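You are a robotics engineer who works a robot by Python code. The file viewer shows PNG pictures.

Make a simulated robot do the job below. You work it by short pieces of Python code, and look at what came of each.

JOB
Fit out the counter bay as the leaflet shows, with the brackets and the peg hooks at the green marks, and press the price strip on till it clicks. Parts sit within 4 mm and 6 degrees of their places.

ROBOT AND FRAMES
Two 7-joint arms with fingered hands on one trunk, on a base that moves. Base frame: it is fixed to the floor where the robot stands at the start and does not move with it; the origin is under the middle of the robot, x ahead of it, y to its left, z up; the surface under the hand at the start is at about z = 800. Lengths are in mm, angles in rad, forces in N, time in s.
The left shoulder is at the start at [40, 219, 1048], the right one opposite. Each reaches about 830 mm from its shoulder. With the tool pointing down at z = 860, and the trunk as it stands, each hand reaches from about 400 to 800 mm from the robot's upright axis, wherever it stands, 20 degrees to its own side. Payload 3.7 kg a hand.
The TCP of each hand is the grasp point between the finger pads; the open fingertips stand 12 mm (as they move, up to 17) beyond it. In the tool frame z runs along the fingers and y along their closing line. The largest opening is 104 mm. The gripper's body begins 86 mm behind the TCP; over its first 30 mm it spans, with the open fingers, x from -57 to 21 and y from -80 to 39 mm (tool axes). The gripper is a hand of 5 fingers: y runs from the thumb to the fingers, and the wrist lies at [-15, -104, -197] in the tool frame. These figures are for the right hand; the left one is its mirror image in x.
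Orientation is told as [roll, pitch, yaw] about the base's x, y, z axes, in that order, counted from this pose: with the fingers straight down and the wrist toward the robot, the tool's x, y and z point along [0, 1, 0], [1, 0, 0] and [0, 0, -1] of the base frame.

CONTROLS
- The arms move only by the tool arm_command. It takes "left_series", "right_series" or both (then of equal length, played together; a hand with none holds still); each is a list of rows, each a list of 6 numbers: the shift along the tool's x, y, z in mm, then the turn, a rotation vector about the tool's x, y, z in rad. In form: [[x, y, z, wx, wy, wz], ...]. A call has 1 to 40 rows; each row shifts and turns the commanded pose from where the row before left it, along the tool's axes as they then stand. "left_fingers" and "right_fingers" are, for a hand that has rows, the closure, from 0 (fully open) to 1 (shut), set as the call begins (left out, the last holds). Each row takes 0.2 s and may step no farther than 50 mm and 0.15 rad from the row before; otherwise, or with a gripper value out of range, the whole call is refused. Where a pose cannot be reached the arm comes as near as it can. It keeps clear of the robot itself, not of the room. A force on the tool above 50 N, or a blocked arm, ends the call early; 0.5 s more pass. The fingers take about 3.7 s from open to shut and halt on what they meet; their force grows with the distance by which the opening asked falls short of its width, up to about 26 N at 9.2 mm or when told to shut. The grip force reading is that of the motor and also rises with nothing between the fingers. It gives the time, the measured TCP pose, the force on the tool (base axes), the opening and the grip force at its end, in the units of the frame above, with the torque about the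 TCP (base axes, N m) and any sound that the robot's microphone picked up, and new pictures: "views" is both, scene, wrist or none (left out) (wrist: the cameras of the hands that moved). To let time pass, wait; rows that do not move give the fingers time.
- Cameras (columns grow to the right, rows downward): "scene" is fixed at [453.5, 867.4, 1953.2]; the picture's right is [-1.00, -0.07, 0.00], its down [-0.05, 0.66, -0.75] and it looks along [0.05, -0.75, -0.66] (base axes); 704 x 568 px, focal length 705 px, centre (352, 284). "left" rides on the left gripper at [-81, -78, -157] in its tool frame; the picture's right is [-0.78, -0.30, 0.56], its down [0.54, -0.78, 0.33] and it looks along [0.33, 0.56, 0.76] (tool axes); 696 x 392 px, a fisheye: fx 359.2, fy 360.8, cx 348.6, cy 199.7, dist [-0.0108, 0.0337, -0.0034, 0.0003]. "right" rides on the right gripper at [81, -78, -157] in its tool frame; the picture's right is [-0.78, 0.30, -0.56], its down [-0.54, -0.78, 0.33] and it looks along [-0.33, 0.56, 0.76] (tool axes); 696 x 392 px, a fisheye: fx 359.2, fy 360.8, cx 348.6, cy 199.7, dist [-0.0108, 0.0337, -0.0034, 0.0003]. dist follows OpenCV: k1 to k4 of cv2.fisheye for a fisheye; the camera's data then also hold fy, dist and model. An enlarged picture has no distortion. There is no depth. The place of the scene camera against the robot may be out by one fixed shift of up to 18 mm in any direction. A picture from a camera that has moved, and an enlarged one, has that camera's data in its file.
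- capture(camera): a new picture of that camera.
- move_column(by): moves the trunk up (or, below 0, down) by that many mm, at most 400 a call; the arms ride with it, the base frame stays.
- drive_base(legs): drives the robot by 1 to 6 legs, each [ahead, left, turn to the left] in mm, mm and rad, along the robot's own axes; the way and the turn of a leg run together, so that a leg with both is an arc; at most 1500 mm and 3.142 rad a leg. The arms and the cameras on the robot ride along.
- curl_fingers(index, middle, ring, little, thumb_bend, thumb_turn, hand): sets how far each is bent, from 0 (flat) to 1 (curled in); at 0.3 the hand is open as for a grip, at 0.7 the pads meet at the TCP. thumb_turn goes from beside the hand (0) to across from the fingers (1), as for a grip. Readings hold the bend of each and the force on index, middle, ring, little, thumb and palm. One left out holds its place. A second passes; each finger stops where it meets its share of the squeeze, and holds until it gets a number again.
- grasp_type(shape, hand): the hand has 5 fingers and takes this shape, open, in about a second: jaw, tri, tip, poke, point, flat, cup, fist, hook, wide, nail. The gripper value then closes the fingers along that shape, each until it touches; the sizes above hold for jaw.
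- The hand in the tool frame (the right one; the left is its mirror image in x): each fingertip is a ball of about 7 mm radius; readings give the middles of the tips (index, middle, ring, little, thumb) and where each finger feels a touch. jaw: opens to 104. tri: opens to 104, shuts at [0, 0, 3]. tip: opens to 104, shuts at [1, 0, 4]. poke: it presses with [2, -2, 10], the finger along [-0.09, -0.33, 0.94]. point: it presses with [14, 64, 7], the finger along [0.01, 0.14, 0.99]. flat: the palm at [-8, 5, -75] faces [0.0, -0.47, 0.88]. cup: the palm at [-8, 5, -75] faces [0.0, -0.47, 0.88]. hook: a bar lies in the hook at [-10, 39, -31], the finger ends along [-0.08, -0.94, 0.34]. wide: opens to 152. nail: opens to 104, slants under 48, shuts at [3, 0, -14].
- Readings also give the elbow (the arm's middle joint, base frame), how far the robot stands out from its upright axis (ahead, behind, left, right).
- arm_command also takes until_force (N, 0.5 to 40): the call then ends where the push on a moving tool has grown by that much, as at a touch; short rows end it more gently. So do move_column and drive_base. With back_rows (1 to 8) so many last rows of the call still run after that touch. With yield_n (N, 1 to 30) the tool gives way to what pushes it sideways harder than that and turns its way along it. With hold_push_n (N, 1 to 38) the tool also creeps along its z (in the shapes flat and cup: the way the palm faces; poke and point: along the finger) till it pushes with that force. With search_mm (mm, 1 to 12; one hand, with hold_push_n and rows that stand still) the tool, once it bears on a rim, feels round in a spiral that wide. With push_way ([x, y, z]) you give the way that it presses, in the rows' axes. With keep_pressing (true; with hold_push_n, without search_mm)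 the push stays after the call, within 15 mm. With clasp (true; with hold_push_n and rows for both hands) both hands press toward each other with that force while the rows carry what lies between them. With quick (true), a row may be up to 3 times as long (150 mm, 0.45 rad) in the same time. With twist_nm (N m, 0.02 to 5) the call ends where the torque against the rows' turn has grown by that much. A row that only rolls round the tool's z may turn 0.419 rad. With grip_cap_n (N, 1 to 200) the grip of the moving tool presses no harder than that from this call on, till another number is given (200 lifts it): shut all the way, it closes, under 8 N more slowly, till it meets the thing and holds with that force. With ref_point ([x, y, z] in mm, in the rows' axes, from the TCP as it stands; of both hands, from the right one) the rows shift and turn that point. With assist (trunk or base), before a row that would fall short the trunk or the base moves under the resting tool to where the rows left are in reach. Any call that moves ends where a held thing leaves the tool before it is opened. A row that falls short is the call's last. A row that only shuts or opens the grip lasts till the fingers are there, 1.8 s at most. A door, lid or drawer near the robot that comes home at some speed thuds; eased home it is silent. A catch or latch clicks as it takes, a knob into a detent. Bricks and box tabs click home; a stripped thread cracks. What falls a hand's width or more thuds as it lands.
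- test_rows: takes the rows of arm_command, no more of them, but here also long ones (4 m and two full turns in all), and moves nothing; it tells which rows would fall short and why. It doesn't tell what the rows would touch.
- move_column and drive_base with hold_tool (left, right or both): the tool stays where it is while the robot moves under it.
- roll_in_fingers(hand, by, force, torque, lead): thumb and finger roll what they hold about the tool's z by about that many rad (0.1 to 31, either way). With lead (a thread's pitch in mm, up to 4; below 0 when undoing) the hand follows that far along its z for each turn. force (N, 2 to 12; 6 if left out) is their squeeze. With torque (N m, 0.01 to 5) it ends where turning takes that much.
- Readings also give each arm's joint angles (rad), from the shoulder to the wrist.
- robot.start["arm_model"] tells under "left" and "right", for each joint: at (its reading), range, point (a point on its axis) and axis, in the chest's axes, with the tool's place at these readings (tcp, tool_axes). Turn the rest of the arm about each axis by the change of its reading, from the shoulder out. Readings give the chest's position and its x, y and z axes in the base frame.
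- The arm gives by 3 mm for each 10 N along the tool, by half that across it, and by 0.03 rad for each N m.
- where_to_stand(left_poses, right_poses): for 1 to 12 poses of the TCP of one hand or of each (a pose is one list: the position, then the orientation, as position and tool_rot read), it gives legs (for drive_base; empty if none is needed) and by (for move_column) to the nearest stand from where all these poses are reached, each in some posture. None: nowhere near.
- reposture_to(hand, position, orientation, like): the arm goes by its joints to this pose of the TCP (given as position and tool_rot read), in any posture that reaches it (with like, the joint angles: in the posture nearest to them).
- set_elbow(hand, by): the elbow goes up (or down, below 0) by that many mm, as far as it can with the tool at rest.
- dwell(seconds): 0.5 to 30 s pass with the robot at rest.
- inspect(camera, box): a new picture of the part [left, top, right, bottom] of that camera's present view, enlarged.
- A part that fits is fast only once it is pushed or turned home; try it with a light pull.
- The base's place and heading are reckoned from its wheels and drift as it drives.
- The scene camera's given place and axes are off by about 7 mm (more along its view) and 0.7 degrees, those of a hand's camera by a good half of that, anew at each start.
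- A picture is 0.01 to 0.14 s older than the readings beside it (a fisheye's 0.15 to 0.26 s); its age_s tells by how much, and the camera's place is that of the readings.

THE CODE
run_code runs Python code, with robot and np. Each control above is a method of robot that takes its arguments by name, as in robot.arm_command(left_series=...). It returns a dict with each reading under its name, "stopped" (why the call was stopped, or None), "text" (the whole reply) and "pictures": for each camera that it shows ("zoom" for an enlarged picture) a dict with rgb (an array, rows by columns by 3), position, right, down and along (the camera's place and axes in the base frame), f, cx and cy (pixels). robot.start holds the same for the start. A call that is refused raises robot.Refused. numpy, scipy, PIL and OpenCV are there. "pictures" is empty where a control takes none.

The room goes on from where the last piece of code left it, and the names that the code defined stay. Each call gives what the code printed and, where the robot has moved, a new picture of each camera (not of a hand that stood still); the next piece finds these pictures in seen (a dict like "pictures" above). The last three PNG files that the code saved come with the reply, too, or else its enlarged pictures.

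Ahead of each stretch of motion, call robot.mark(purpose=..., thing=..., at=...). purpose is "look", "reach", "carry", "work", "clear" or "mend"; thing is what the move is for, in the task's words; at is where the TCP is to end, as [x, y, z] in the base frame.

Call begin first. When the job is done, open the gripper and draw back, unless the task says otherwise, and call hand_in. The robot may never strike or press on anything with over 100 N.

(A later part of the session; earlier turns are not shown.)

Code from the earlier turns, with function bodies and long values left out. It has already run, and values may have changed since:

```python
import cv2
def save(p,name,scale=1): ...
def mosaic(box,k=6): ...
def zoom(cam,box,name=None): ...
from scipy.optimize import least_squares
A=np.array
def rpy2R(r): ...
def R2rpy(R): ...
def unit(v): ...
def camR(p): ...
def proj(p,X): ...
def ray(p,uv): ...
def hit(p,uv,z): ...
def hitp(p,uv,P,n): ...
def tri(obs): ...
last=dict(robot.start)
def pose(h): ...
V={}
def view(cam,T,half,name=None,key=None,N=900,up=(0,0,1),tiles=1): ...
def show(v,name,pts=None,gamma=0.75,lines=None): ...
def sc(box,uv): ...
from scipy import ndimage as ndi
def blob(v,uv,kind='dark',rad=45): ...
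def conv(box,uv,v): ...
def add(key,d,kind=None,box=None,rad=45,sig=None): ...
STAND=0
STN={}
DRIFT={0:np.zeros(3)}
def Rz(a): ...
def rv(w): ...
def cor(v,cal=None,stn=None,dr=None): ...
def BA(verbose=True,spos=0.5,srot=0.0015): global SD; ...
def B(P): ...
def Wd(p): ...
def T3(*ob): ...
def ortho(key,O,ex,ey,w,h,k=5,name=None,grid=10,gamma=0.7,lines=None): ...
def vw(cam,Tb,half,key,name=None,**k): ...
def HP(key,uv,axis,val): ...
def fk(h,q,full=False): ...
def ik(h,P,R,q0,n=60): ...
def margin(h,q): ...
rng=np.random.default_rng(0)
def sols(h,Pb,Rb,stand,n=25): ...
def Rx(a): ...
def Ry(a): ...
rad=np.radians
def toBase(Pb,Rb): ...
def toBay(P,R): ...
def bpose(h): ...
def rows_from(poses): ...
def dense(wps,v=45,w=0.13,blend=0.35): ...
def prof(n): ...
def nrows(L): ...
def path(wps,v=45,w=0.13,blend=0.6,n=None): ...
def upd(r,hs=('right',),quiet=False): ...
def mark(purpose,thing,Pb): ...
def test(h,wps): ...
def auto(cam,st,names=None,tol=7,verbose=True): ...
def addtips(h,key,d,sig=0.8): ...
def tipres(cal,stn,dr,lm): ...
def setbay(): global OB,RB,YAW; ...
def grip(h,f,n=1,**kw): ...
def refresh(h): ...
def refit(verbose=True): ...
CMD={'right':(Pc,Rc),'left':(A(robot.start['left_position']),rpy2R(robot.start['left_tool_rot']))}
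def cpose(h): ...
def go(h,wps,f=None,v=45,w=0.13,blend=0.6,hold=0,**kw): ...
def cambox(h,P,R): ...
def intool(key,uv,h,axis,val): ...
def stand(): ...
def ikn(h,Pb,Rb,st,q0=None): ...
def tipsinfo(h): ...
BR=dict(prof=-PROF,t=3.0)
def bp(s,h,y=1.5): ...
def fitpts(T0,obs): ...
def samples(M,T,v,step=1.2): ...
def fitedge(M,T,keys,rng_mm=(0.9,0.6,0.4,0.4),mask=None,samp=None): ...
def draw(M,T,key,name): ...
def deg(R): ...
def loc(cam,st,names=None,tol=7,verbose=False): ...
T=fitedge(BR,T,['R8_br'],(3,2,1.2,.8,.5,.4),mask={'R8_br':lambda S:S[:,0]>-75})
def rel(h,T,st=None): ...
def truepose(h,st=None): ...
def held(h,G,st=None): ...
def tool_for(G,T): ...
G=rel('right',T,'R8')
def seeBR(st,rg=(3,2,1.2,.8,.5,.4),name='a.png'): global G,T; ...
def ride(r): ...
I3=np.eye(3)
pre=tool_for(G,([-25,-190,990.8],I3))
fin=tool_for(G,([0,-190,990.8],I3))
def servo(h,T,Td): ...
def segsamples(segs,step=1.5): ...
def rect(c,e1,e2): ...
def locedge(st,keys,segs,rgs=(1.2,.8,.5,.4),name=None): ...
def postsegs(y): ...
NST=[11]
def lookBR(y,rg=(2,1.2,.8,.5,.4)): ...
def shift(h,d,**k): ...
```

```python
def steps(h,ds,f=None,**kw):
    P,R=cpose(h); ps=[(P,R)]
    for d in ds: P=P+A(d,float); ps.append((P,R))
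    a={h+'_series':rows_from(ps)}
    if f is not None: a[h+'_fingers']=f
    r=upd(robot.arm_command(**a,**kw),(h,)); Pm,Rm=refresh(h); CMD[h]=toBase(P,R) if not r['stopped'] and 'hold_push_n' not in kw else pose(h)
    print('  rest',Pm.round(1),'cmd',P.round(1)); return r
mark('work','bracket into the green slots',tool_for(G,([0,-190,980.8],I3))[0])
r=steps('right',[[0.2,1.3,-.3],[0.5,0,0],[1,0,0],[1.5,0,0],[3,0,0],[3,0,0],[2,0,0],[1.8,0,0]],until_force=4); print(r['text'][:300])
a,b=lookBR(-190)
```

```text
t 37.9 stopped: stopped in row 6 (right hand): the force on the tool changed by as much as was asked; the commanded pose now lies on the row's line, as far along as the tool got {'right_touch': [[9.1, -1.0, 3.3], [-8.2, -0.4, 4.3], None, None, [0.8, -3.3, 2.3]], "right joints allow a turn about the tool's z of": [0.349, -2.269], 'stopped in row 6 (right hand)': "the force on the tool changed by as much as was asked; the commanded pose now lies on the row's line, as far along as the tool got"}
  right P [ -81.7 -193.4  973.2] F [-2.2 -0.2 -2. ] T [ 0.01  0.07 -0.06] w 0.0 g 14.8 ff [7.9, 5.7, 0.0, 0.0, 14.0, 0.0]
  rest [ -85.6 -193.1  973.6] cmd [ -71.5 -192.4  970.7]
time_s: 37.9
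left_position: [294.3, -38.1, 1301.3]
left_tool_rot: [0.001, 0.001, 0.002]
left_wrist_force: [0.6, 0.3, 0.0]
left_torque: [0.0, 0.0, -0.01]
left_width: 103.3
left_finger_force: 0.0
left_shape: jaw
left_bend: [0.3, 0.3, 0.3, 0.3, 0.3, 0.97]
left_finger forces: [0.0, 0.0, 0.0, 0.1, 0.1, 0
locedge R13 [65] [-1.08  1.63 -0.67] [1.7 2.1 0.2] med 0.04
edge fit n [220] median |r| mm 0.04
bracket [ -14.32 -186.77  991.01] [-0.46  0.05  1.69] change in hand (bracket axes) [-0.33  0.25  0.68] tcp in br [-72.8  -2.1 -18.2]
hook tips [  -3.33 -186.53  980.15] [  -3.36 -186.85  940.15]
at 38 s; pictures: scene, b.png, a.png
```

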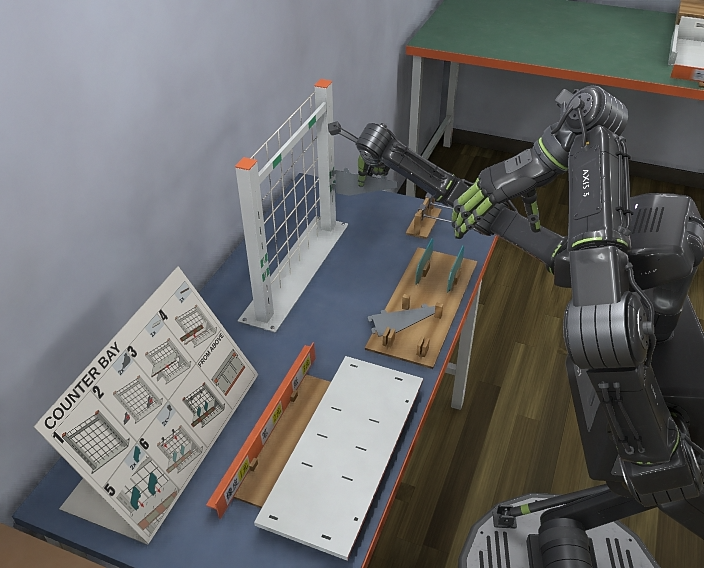

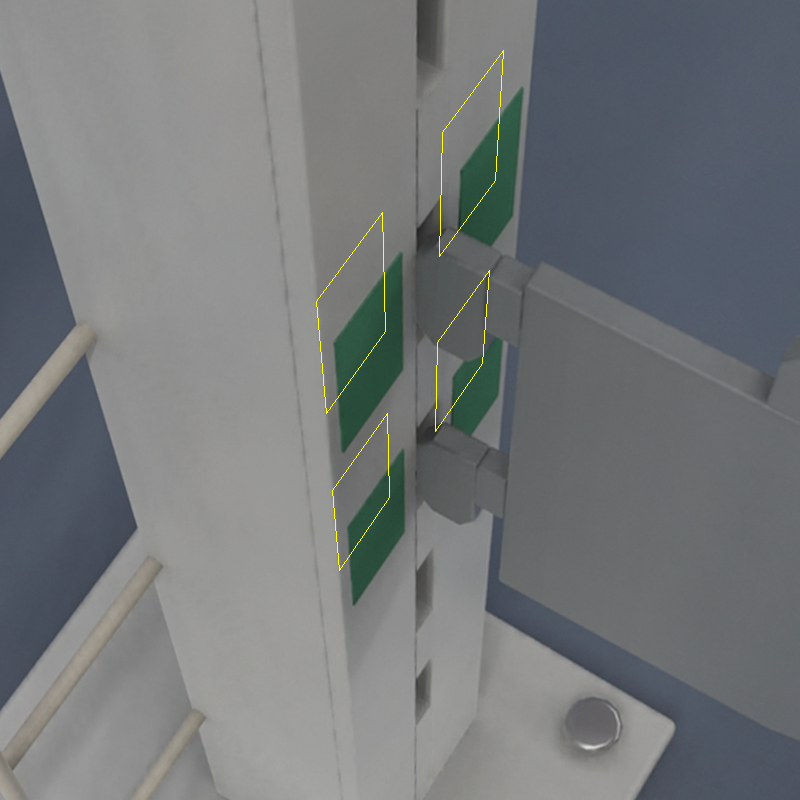

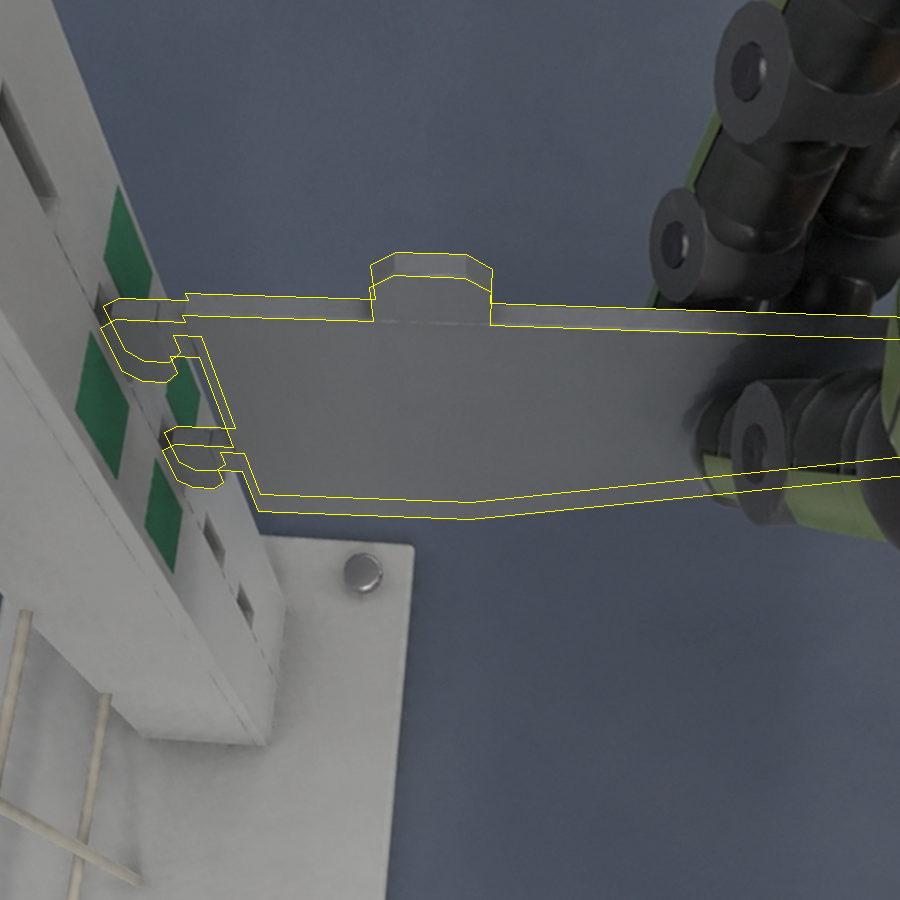

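```python
import time
def settle(h):
    P=refresh(h)[0]
    for i in range(6):
        time.sleep(0.4); P2=refresh(h)[0]
        if np.linalg.norm(P2-P)<1e-6: break
        P=P2
    return P2
def coarse(st,key,polys,mask):
    v=cor(V[key]); N=mask.shape[0]; m=np.zeros((N,N),np.float32)
    for p in polys: cv2.fillPoly(m,[np.round(proj(v,Wd(p))).astype(np.int32)],1)
    r=cv2.matchTemplate(np.pad(mask.astype(np.float32),70),m,cv2.TM_CCORR); iy,ix=np.unravel_index(r.argmax(),r.shape)
    ppm=v['f']/np.linalg.norm(Wd(np.mean(polys[0],0))-v['position'])
    s=STN.get(st,np.zeros(6)).copy(); s[:3]-=(v['right']*(ix-70)+v['down']*(iy-70))/ppm; STN[st]=s
def greenmask(key):
    c=V[key]['rgb'].astype(float); return ((c[...,1]-c[...,0])/(c.mean(2)+10)>0.25)&(c[...,1]>c[...,2])&(c[...,2]>c[...,0])
def lookBR(y,rg=(2,1.2,.8,.5,.4)):
    print('tcp',settle('right'))
    NST[0]+=1; st='R%d'%NST[0]; k=st+'_post'
    vw('right',[0,y,960],40,k,None,N=800); sg=postsegs(y); coarse(st,k,[A([s[0] for s in sg[i:i+4]]) for i in range(0,16,4)],greenmask(k))
    locedge(st,[k],sg,name='b.png'); seeBR(st,rg)
    a,b=T[0]+T[1]@bp(-11,10.85,0),T[0]+T[1]@bp(-11,50.85,0); print('hook tips',a.round(2),b.round(2)); return a,b
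a,b=lookBR(-190)
vw('scene',[-10,-190,960],45,'S14_br',None,N=900); draw(BR,T,'S14_br','c.png')
```

```text
tcp [ -85.583 -193.091  973.597]
locedge R14 [141] [ 1.89 -0.66 -1.45] [-1.1 -1.   1.6] med 0.071
edge fit n [202] median |r| mm 0.062
bracket [ -10.75 -187.37  994.36] [-1.1  -0.66  2.06] change in hand (bracket axes) [-0.49 -0.53  0.29] tcp in br [-73.1  -3.6 -21.4]
hook tips [   0.37 -187.18  983.64] [   0.85 -187.94  943.65]
at 38 s; pictures: b.png, a.png, c.png
```

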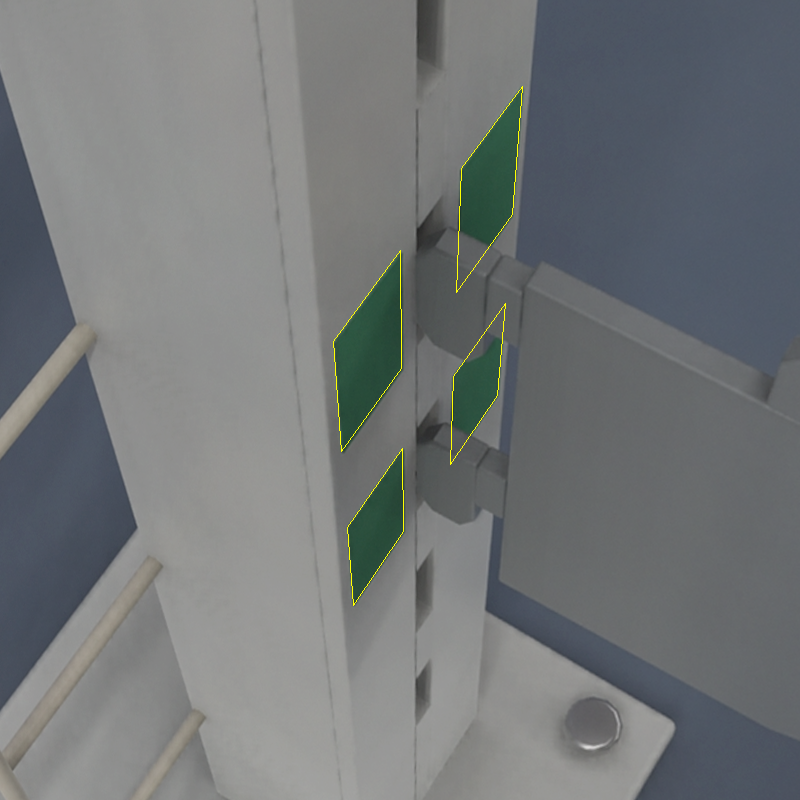

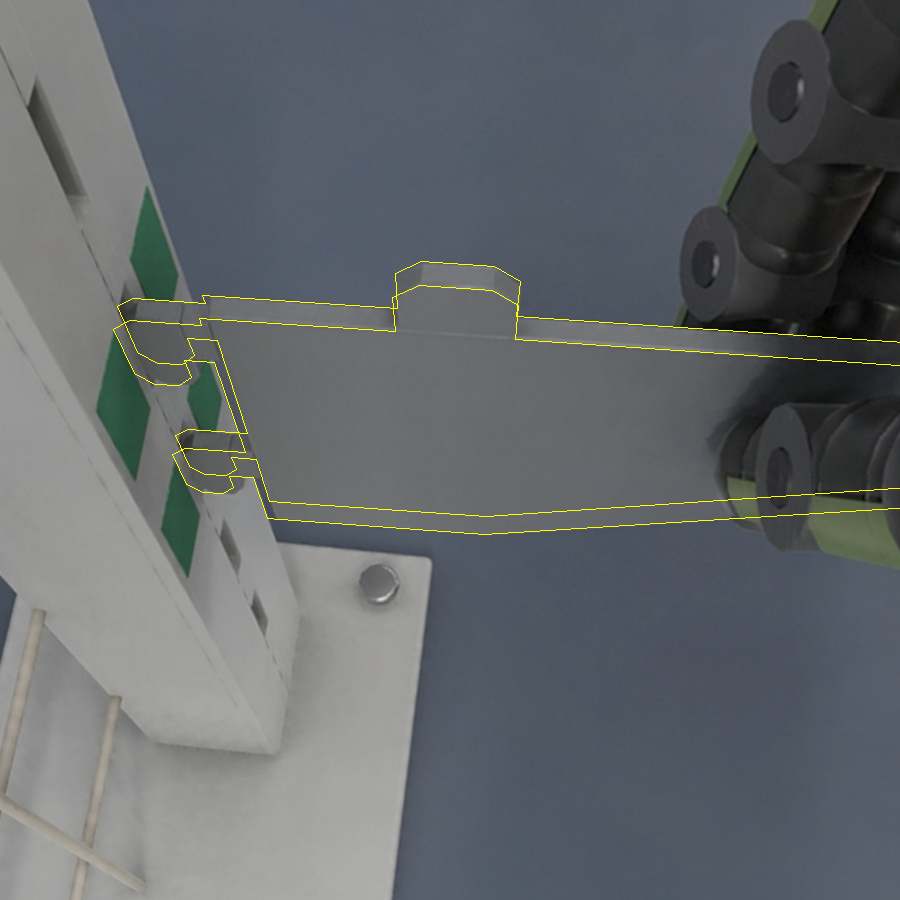

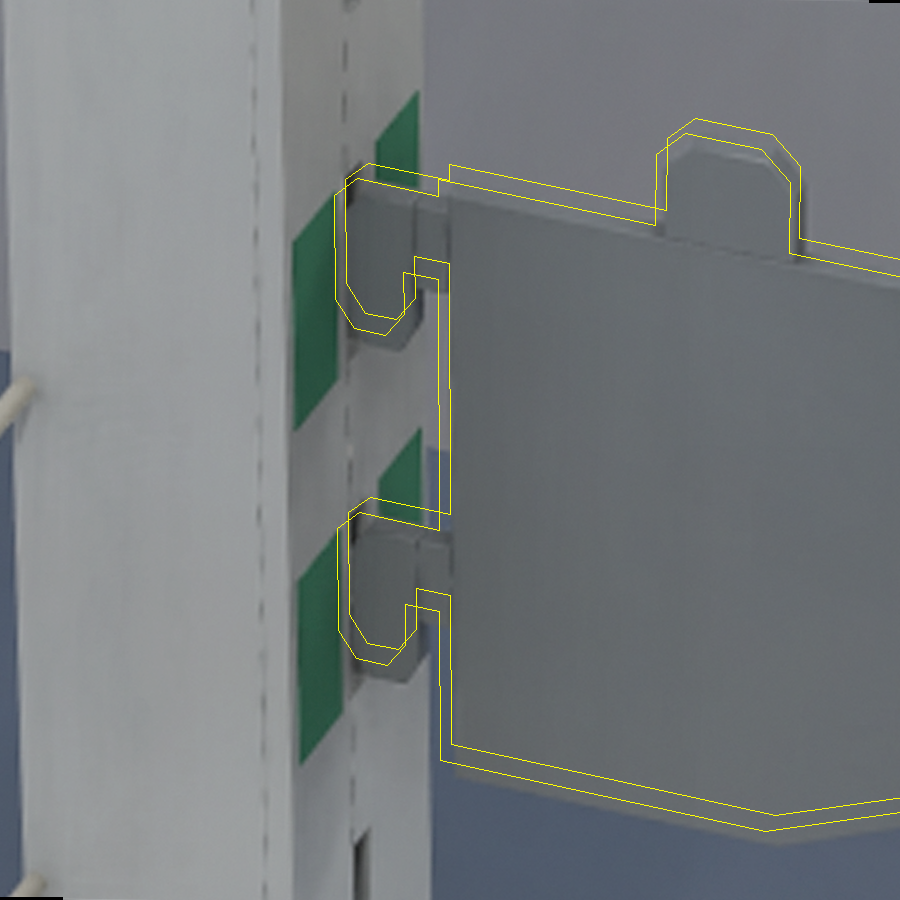

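```python
import io,contextlib
def score(M,T,keys,mask=None,samp=None):
    sc_=0
    for k in keys:
        v=cor(V[k]); S=(samp or samples)(M,T,v)
        if mask and k in mask: S=S[mask[k](S)]
        if 'grad' not in V[k]:
            g=ndi.gaussian_filter(np.sqrt(V[k]['rgb'].astype(np.float32)),(1.3,1.3,0)); V[k]['grad']=(np.gradient(g,axis=1),np.gradient(g,axis=0))
        u=proj(v,Wd(T[0]+S[:,:3]@T[1].T)); d=proj(v,Wd(T[0]+(S[:,:3]+S[:,3:])@T[1].T))-u; d/=np.linalg.norm(d,axis=1)[:,None]
        gx,gy=V[k]['grad']; c=[u[:,1]-.5,u[:,0]-.5]
        m=np.sqrt(sum((ndi.map_coordinates(gx[...,i],c,order=1)*-d[:,1]+ndi.map_coordinates(gy[...,i],c,order=1)*d[:,0])**2 for i in range(3)))
        sc_+=np.sqrt(np.minimum(m,0.6)).mean()
    return sc_
def multifit(M,T0,keys,mask=None,samp=None,n=10,sp=1.0,sr=0.015,pivot=None):
    best=None; pv=T0[0] if pivot is None else pivot
    for i in range(n):
        Q=rv(rng.normal(0,sr,3)*(i>1)); Ti=(pv+Q@(T0[0]-pv)+rng.normal(0,sp,3)*(i>1),Q@T0[1])
        try:
            with contextlib.redirect_stdout(io.StringIO()): Ti=fitedge(M,Ti,keys,(1.0,.7,.5,.35) if i%2==0 else (2,1.2,.8,.5,.35),mask,samp)
        except Exception as e: continue
        s=score(M,Ti,keys,mask,samp)
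        if best is None or s>best[0]: best=(s,Ti)
    print('score %.3f'%best[0]); return best[1]
def seeBR(st,rg=None,name='a.png',**kw):
    global G,T
    T=held('right',G,st); k=st+'_br'; vw('right',T[0]+T[1]@bp(30,25),60,k,None,N=900)
    T=multifit(BR,T,[k],mask={k:lambda S:S[:,0]>-65},pivot=bpose('right')[0],**kw); G1=rel('right',T,st)
    print('bracket',T[0].round(2),deg(T[1]),'change in hand',deg(G[1].T@G1[1]),'tcp in br',(-G1[1].T@G1[0]).round(1)); G=G1; draw(BR,T,k,name)
Rg=G[1]@rv(rad([.49,.53,-.29])); G=(-Rg@A([-72.8,-2.1,-18.2]),Rg)
seeBR('R14'); print(T[0]+T[1]@bp(-11,10.85,0),T[0]+T[1]@bp(-11,50.85,0))
vw('right',[0,-190,965],18,'R14_z','b.png',N=900); draw(BR,T,'S14_br','c.png')
```

```text
score 0.617
bracket [ -10.73 -189.53  990.42] [-0.61 -0.11  1.76] change in hand [ 0.02  0.01 -0.01] tcp in br [-72.8  -2.  -18.1]
[   0.288 -189.306  979.591] [   0.375 -189.727  939.593]
at 38 s; pictures: a.png, b.png, c.png
```

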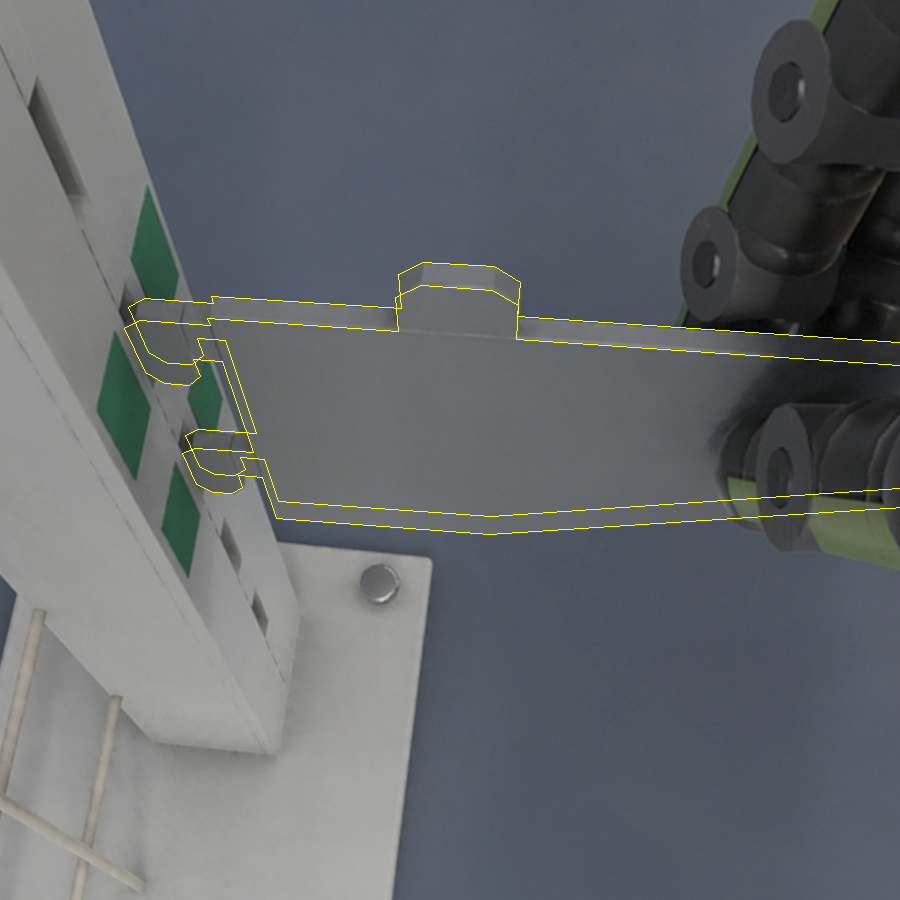

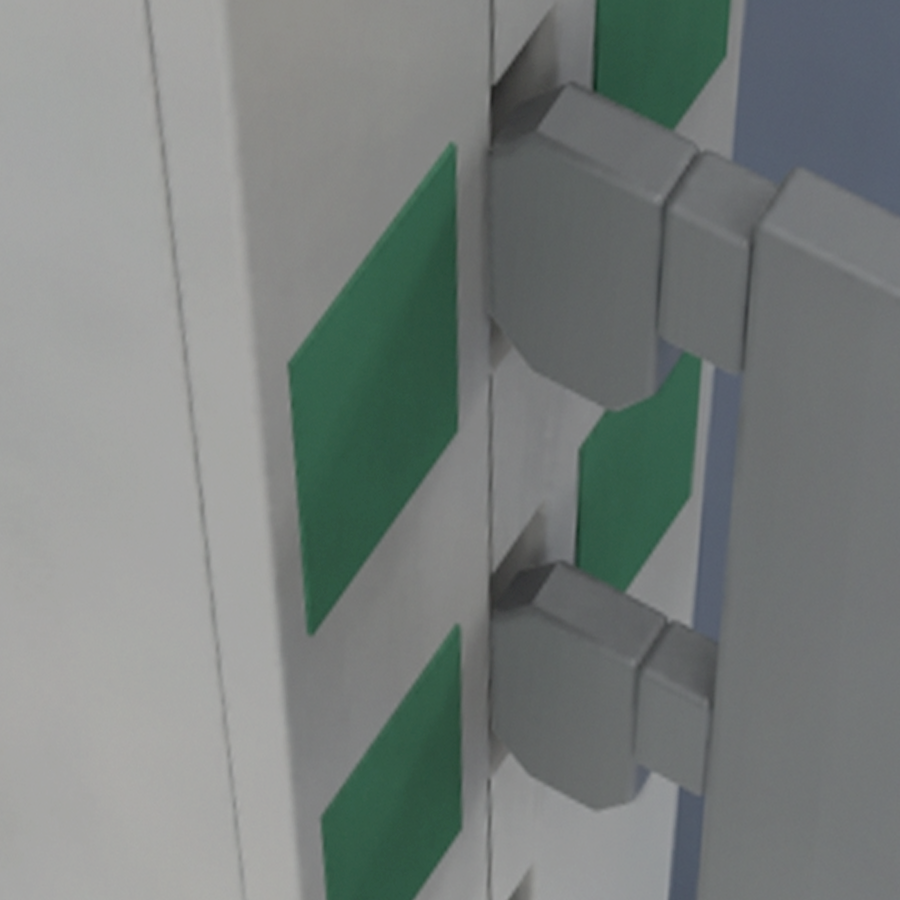

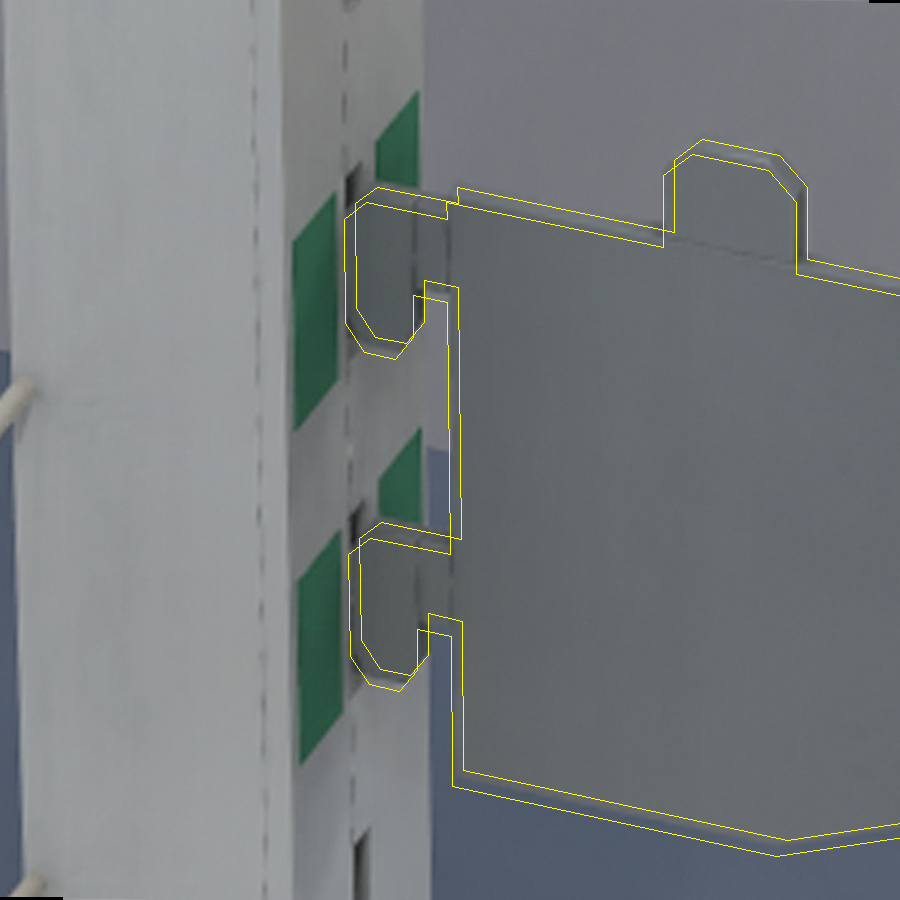

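```python
def steps(h,ds,f=None,pivot=None,**kw):
    P,R=cpose(h); ps=[(P,R)]; pv=None if pivot is None else A(pivot,float)
    for d in ds:
        d=A(d,float)
        if len(d)>3:
            Q=rv(rad(d[3:])); R=Q@R
            if pv is not None: P=pv+Q@(P-pv)
        P=P+d[:3]
        if pv is not None: pv=pv+d[:3]
        ps.append((P,R))
    a={h+'_series':rows_from(ps)}
    if f is not None: a[h+'_fingers']=f
    r=upd(robot.arm_command(**a,**kw),(h,)); Pm,Rm=refresh(h)
    if r['stopped'] and 'stopped in row' in r['stopped']:
        i=int(r['stopped'].split('row ')[1].split()[0]); a_,b_=ps[i-1][0],ps[i][0]; d=unit(b_-a_+1e-9); CMD[h]=toBase(a_+d*((Pm-a_)@d),ps[i][1])
    else: CMD[h]=toBase(P,R) if not r['stopped'] and 'hold_push_n' not in kw else pose(h)
    print('  rest',Pm.round(1),'cmd',cpose(h)[0].round(1)); return r
def upd(r,hs=('right',),quiet=False):
    for h in('left','right'): last.pop(h+'_touch',None)
    last.update({k:v for k,v in r.items() if k!='pictures'})
    known=set(robot.start.keys()); ex={k:v for k,v in r.items() if k not in known and 'joints allow' not in k and 'mean force' not in k and 'stopped in' not in k}
    print('t',r.get('time_s'),'stopped:',(r['stopped'] or '')[:110],ex if ex else '')
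    Z=RB.T@Rz(DRIFT.get(STAND,np.zeros(3))[2])
    for h in hs:
        P,R=bpose(h); print(' ',h,'P',P.round(1),'F',(Z@A(r.get(h+'_mean force',last[h+'_wrist_force']))).round(1),'T',(Z@A(last[h+'_torque'])).round(2),'w',last[h+'_width'],'g',last[h+'_finger_force'],'ff',last[h+'_finger forces'])
    return r
r=steps('right',[[0.2,0,0,0.4,0,-0.5],[0.4,0,0,0,0,-0.35],[0.8,0,0],[1.5,0,0],[3,0.3,0],[3,0.3,0],[2,0.3,0],[1.8,0,0]],until_force=4.5)
a,b=lookBR(-190)
```

```text
t 39.4 stopped: stopped in row 5 (right hand): the force on the tool changed by as much as was asked; the commanded pose now l {'right_touch': [[9.0, -1.3, 3.4], [-8.7, -0.4, 3.8], None, None, [-0.5, -3.7, 2.1]]}
  right P [ -82.6 -192.3  973.8] F [-3.5 -0.6 -2.1] T [-0.04  0.02  0.02] w 0.0 g 15.0 ff [8.2, 5.8, 0.1, 0.0, 14.1, 0.1]
  rest [ -82.7 -192.4  973.1] cmd [ -82.6 -193.1  973.6]
tcp [ -82.652 -192.413  973.109]
locedge R15 [141] [-0.17 -0.76 -1.43] [-0.6  1.3  0.9] med 0.05
score 0.633
bracket [ -10.6  -189.56  990.  ] [-0.23 -0.07  1.24] change in hand [-0.31 -0.25  0.52] tcp in br [-72.5  -2.1 -18.1]
hook tips [   0.41 -189.36  979.17] [   0.46 -189.52  939.17]
at 39 s; pictures: scene, b.png, a.png
```

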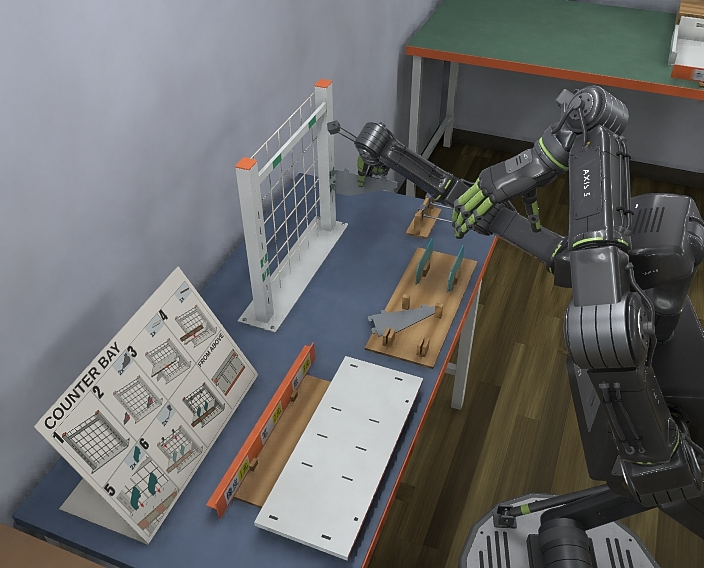

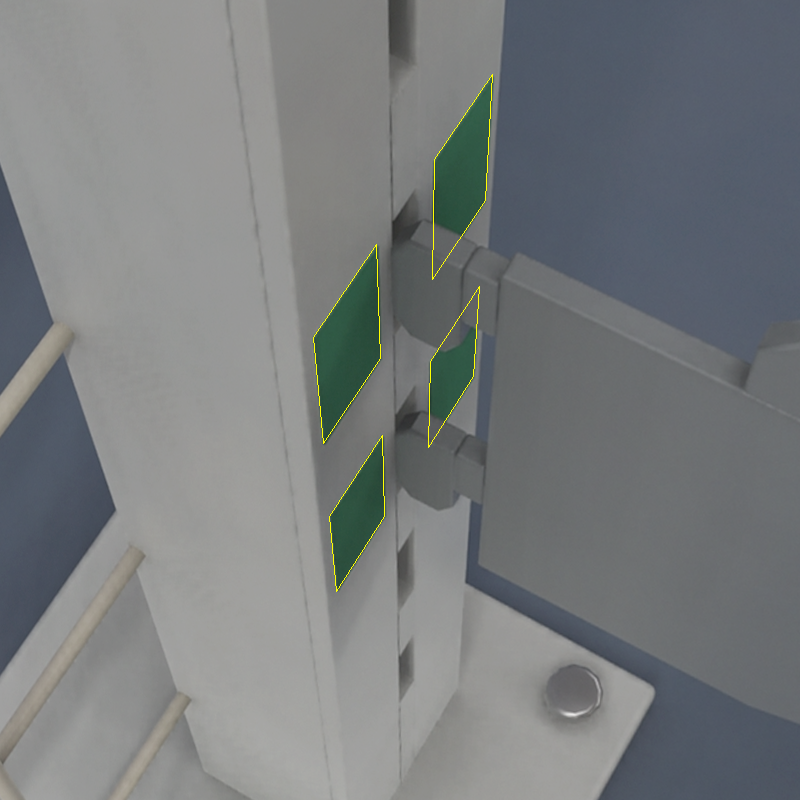

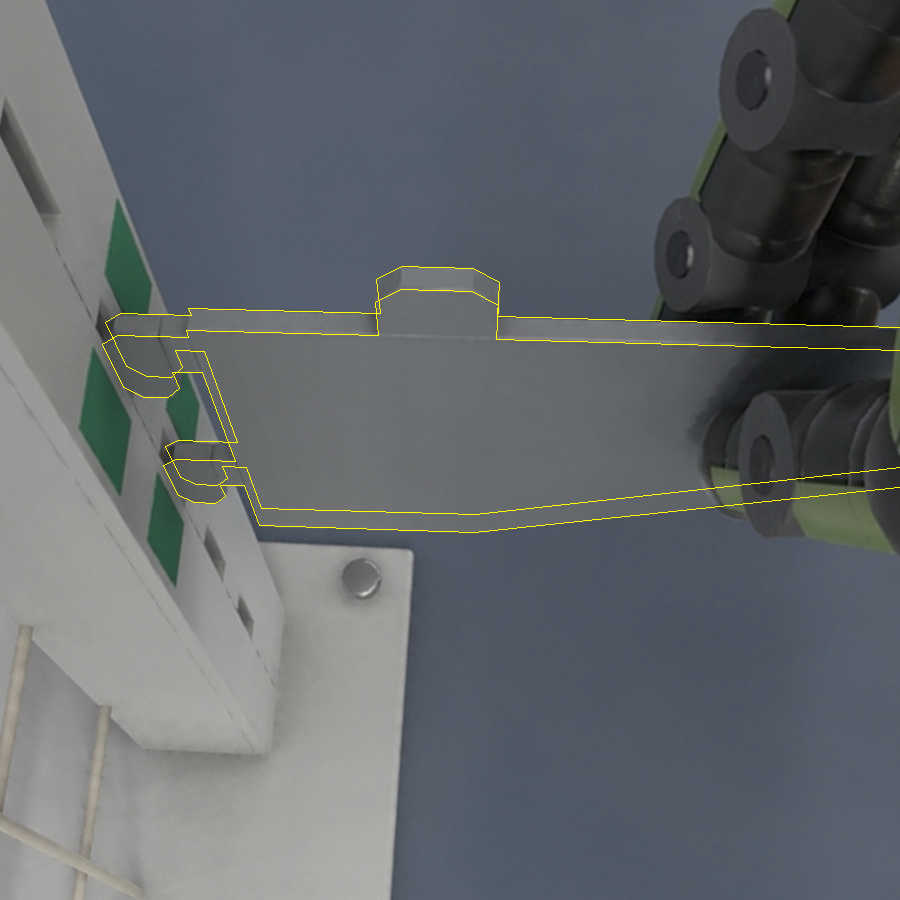

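```python
r=steps('right',[[-1.6,0,0.5],[0,0,0],[0,0,0]])
a,b=lookBR(-190)
```

```text
t 40.1 stopped:  {'right_touch': [[9.1, -2.5, 4.1], [-8.1, -0.1, 4.3], None, None, [-0.2, -3.2, 1.2]]}
  right P [ -84.1 -192.4  974. ] F [-2.  -0.1 -2.4] T [-0.01  0.06  0.04] w 0.0 g 14.9 ff [8.1, 5.2, 0.0, 0.0, 13.3, 0.0]
  rest [ -84.6 -192.5  973.4] cmd [ -84.2 -193.1  974.1]
tcp [ -84.567 -192.486  973.432]
locedge R16 [141] [ 1.05  0.28 -1.28] [0.2 0.3 0.5] med 0.046
score 0.590
bracket [ -10.45 -187.68  993.56] [-0.12 -0.27  0.78] change in hand [ 0.17 -0.12 -0.51] tcp in br [-73.2  -3.5 -21.1]
hook tips [   0.6  -187.55  982.76] [   0.79 -187.63  942.76]
at 40 s; pictures: scene, b.png, a.png
```

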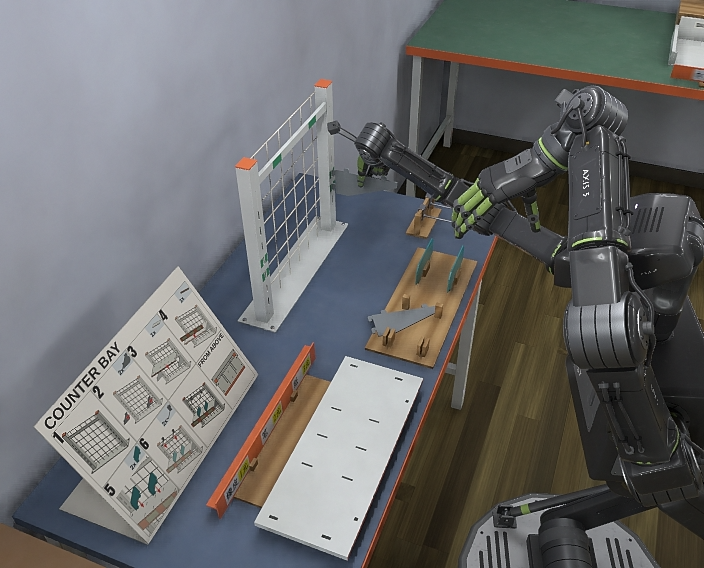

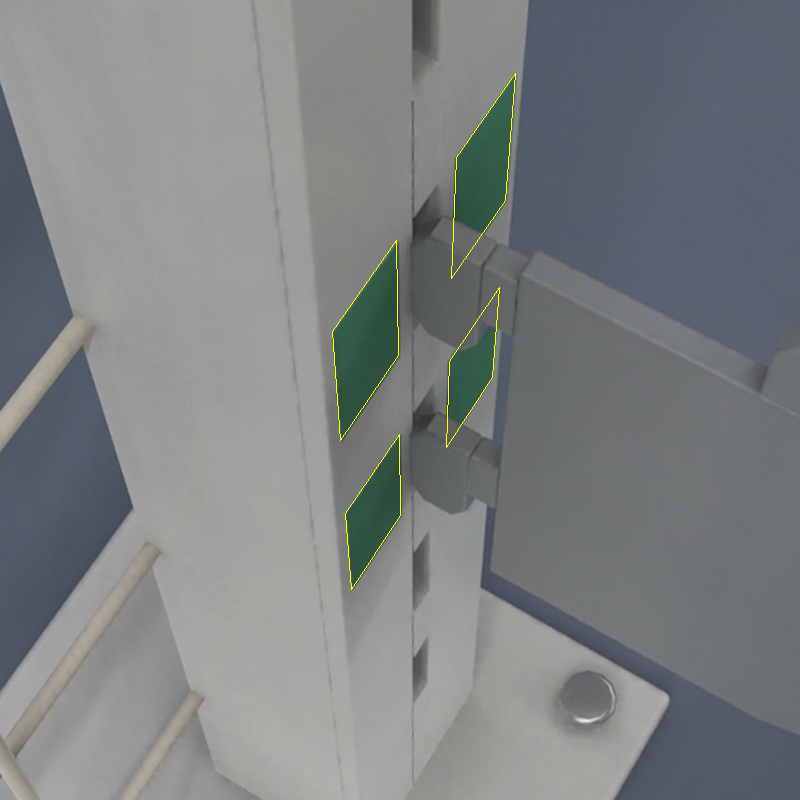

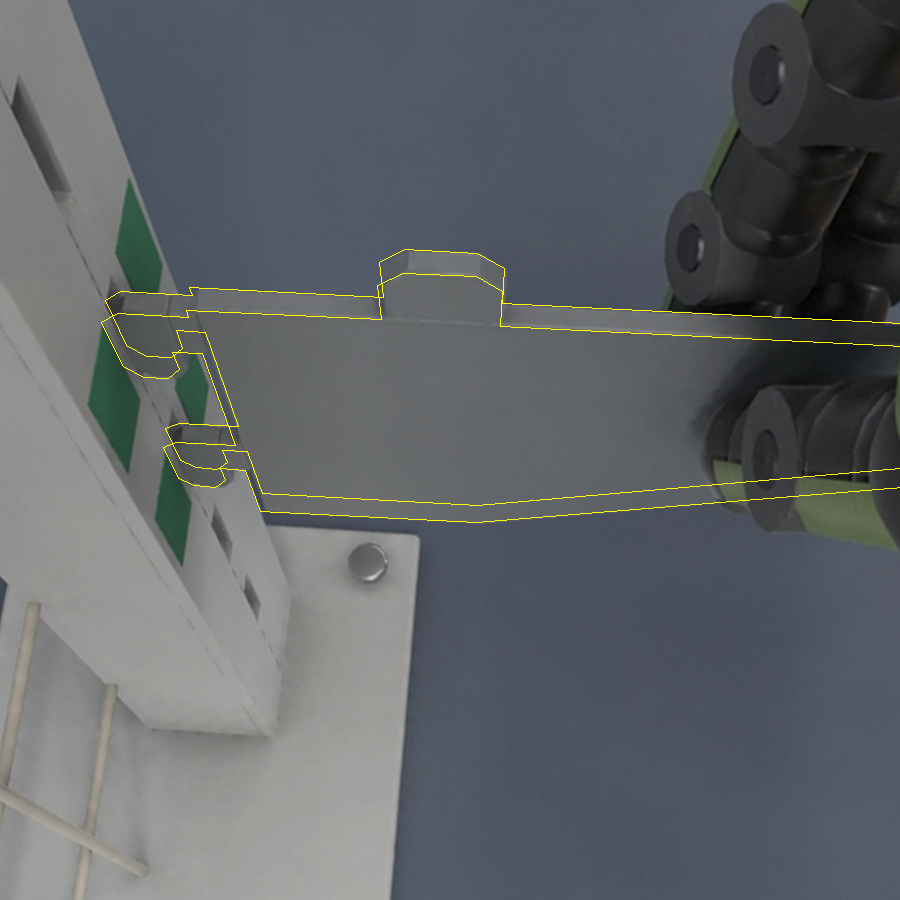

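```python
def degreen(k):
    m=cv2.dilate(greenmask(k).astype(np.uint8),np.ones((7,7)))
    if m.any(): V[k]['rgb']=cv2.inpaint(V[k]['rgb'],m,3,cv2.INPAINT_TELEA)
def multifit(M,T0,keys,mask=None,samp=None,n=10,sp=0.7,sr=0.015,pivot=None,pen=0.01):
    best=None; pv=T0[0] if pivot is None else pivot
    for i in range(n):
        Q=rv(rng.normal(0,sr,3)*(i>1)); Ti=(pv+Q@(T0[0]-pv)+rng.normal(0,sp,3)*(i>1),Q@T0[1])
        try:
            with contextlib.redirect_stdout(io.StringIO()): Ti=fitedge(M,Ti,keys,(0.8,.6,.45,.35) if i%2==0 else (1.6,1.1,.8,.5,.35),mask,samp)
        except Exception as e: continue
        s=score(M,Ti,keys,mask,samp)-pen*np.linalg.norm(Ti[1].T@(pv-Ti[0])-T0[1].T@(pv-T0[0]))
        if best is None or s>best[0]: best=(s,Ti)
    print('score %.3f'%best[0]); return best[1]
def seeBR(st,rg=None,name='a.png',**kw):
    global G,T
    T=held('right',G,st); k=st+'_br'; vw('right',T[0]+T[1]@bp(30,25),60,k,None,N=900); degreen(k)
    T=multifit(BR,T,[k],mask={k:lambda S:(S[:,0]>-65)&(S[:,0]<max(0.5,-held('right',G,st)[0][0]))},pivot=bpose('right')[0],**kw); G1=rel('right',T,st)
    print('bracket',T[0].round(2),deg(T[1]),'change in hand',deg(G[1].T@G1[1]),'tcp in br',(-G1[1].T@G1[0]).round(1)); G=G1; draw(BR,T,k,name)
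G=(-G[1]@A([-72.7,-2.0,-18.2]),G[1])
r=steps('right',[[0,-.6,0],[0,-.6,0],[0,-.6,0],[0,0,0],[0,0,0]])
a,b=lookBR(-190)
```

```text
t 41.2 stopped:  {'right_touch': [[9.2, -0.6, 3.7], [-7.0, -0.3, 3.7], None, None, [1.1, -3.7, 2.5]]}
  right P [ -84.  -193.7  974.2] F [ 0.1  0.3 -1.6] T [-0.01  0.04 -0.03] w 0.0 g 15.2 ff [7.9, 5.2, 0.0, 0.0, 13.3, 0.0]
  rest [ -84.3 -193.8  973.6] cmd [ -84.2 -194.9  974.1]
tcp [ -84.294 -193.785  973.575]
locedge R17 [139] [ 0.83  0.06 -2.03] [-0.1  0.8  1.5] med 0.047
score 0.598
bracket [ -10.37 -190.88  990.23] [ 0.41 -0.25  0.72] change in hand [ 0.48  0.08 -0.07] tcp in br [-73.2  -2.1 -18.3]
hook tips [   0.68 -190.66  979.42] [   0.85 -190.37  939.43]
at 41 s; pictures: scene, b.png, a.png
```

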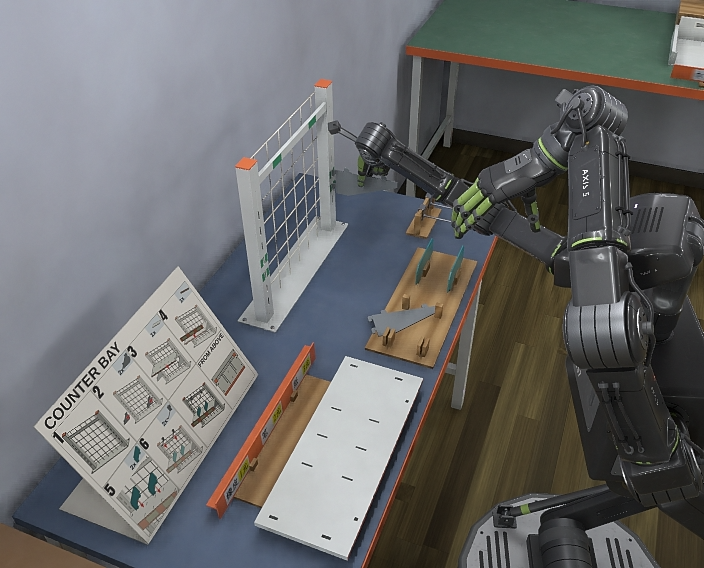

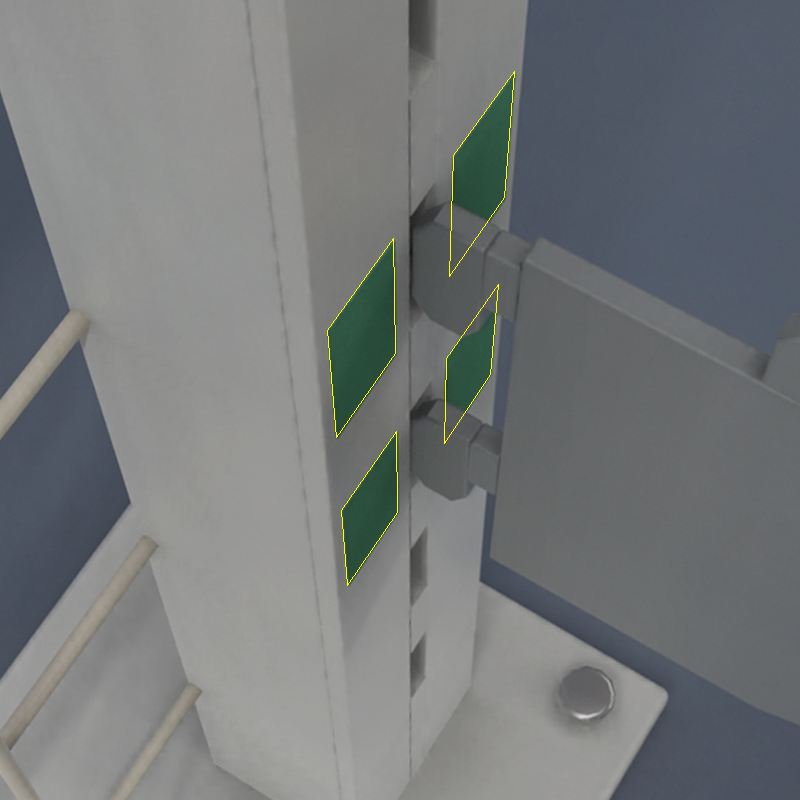

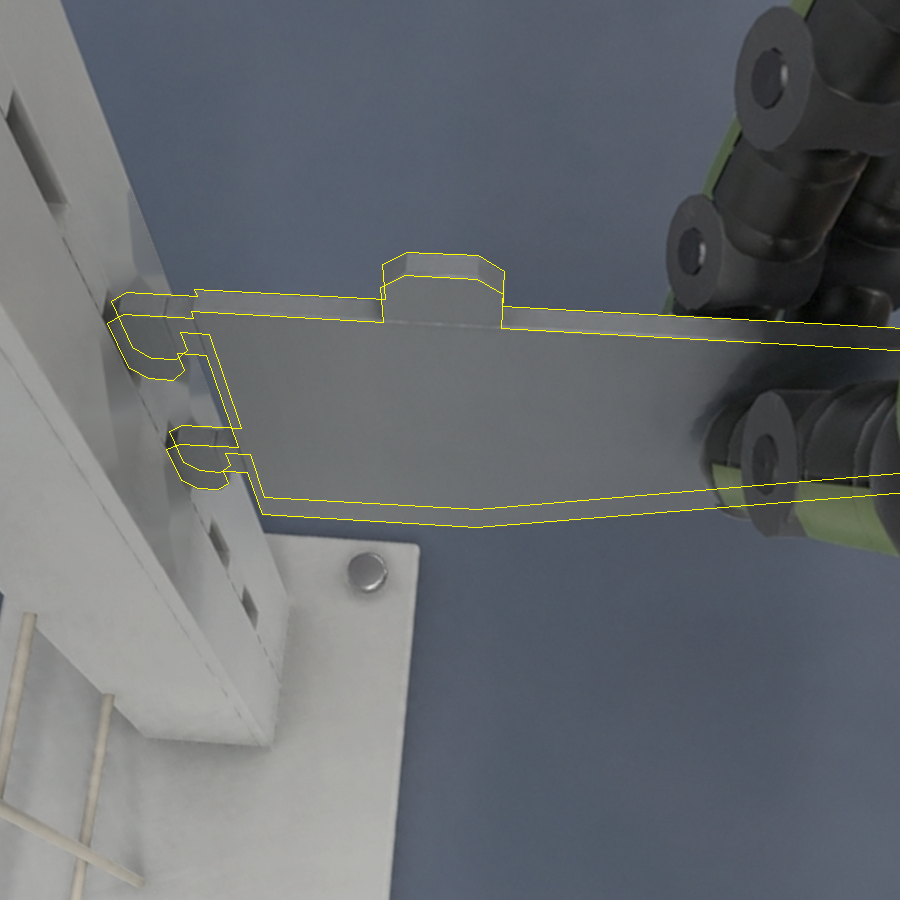

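```python
r=steps('right',[[1.5,0.1,0.2],[2.5,0.2,0.2],[3,0.2,0],[2.5,0.2,0],[1.5,0,0],[1.5,0,0],[0,0,0]],until_force=4.5)
a,b=lookBR(-190)
```

```text
t 43.3 stopped: stopped in row 7 (right hand): the force on the tool changed by as much as was asked; the commanded pose now l {'right_touch': [[8.6, -1.2, 4.1], [-7.9, 0.0, 4.0], None, [-35.6, -3.0, -49.7], [1.8, -3.7, 1.8]]}
  right P [ -72.3 -195.3  974.2] F [-2.3  0.5 -2.5] T [0.02 0.04 0.  ] w 0.0 g 14.8 ff [7.8, 5.5, 0.0, 2.9, 14.2, 0.1]
  rest [ -73.7 -195.   973.6] cmd [ -72.9 -195.4  973.3]
tcp [ -73.664 -195.014  973.613]
locedge R18 [110] [ 0.95  0.06 -1.23] [-0.4 -0.2  1.2] med 0.048
score 0.590
bracket [   0.37 -191.37  990.87] [ 0.23 -0.73  1.53] change in hand [-0.24 -0.63  0.75] tcp in br [-73.3  -1.8 -17.5]
hook tips [  11.51 -191.03  980.16] [  12.02 -190.86  940.16]
at 43 s; pictures: scene, right, b.png, a.png
```

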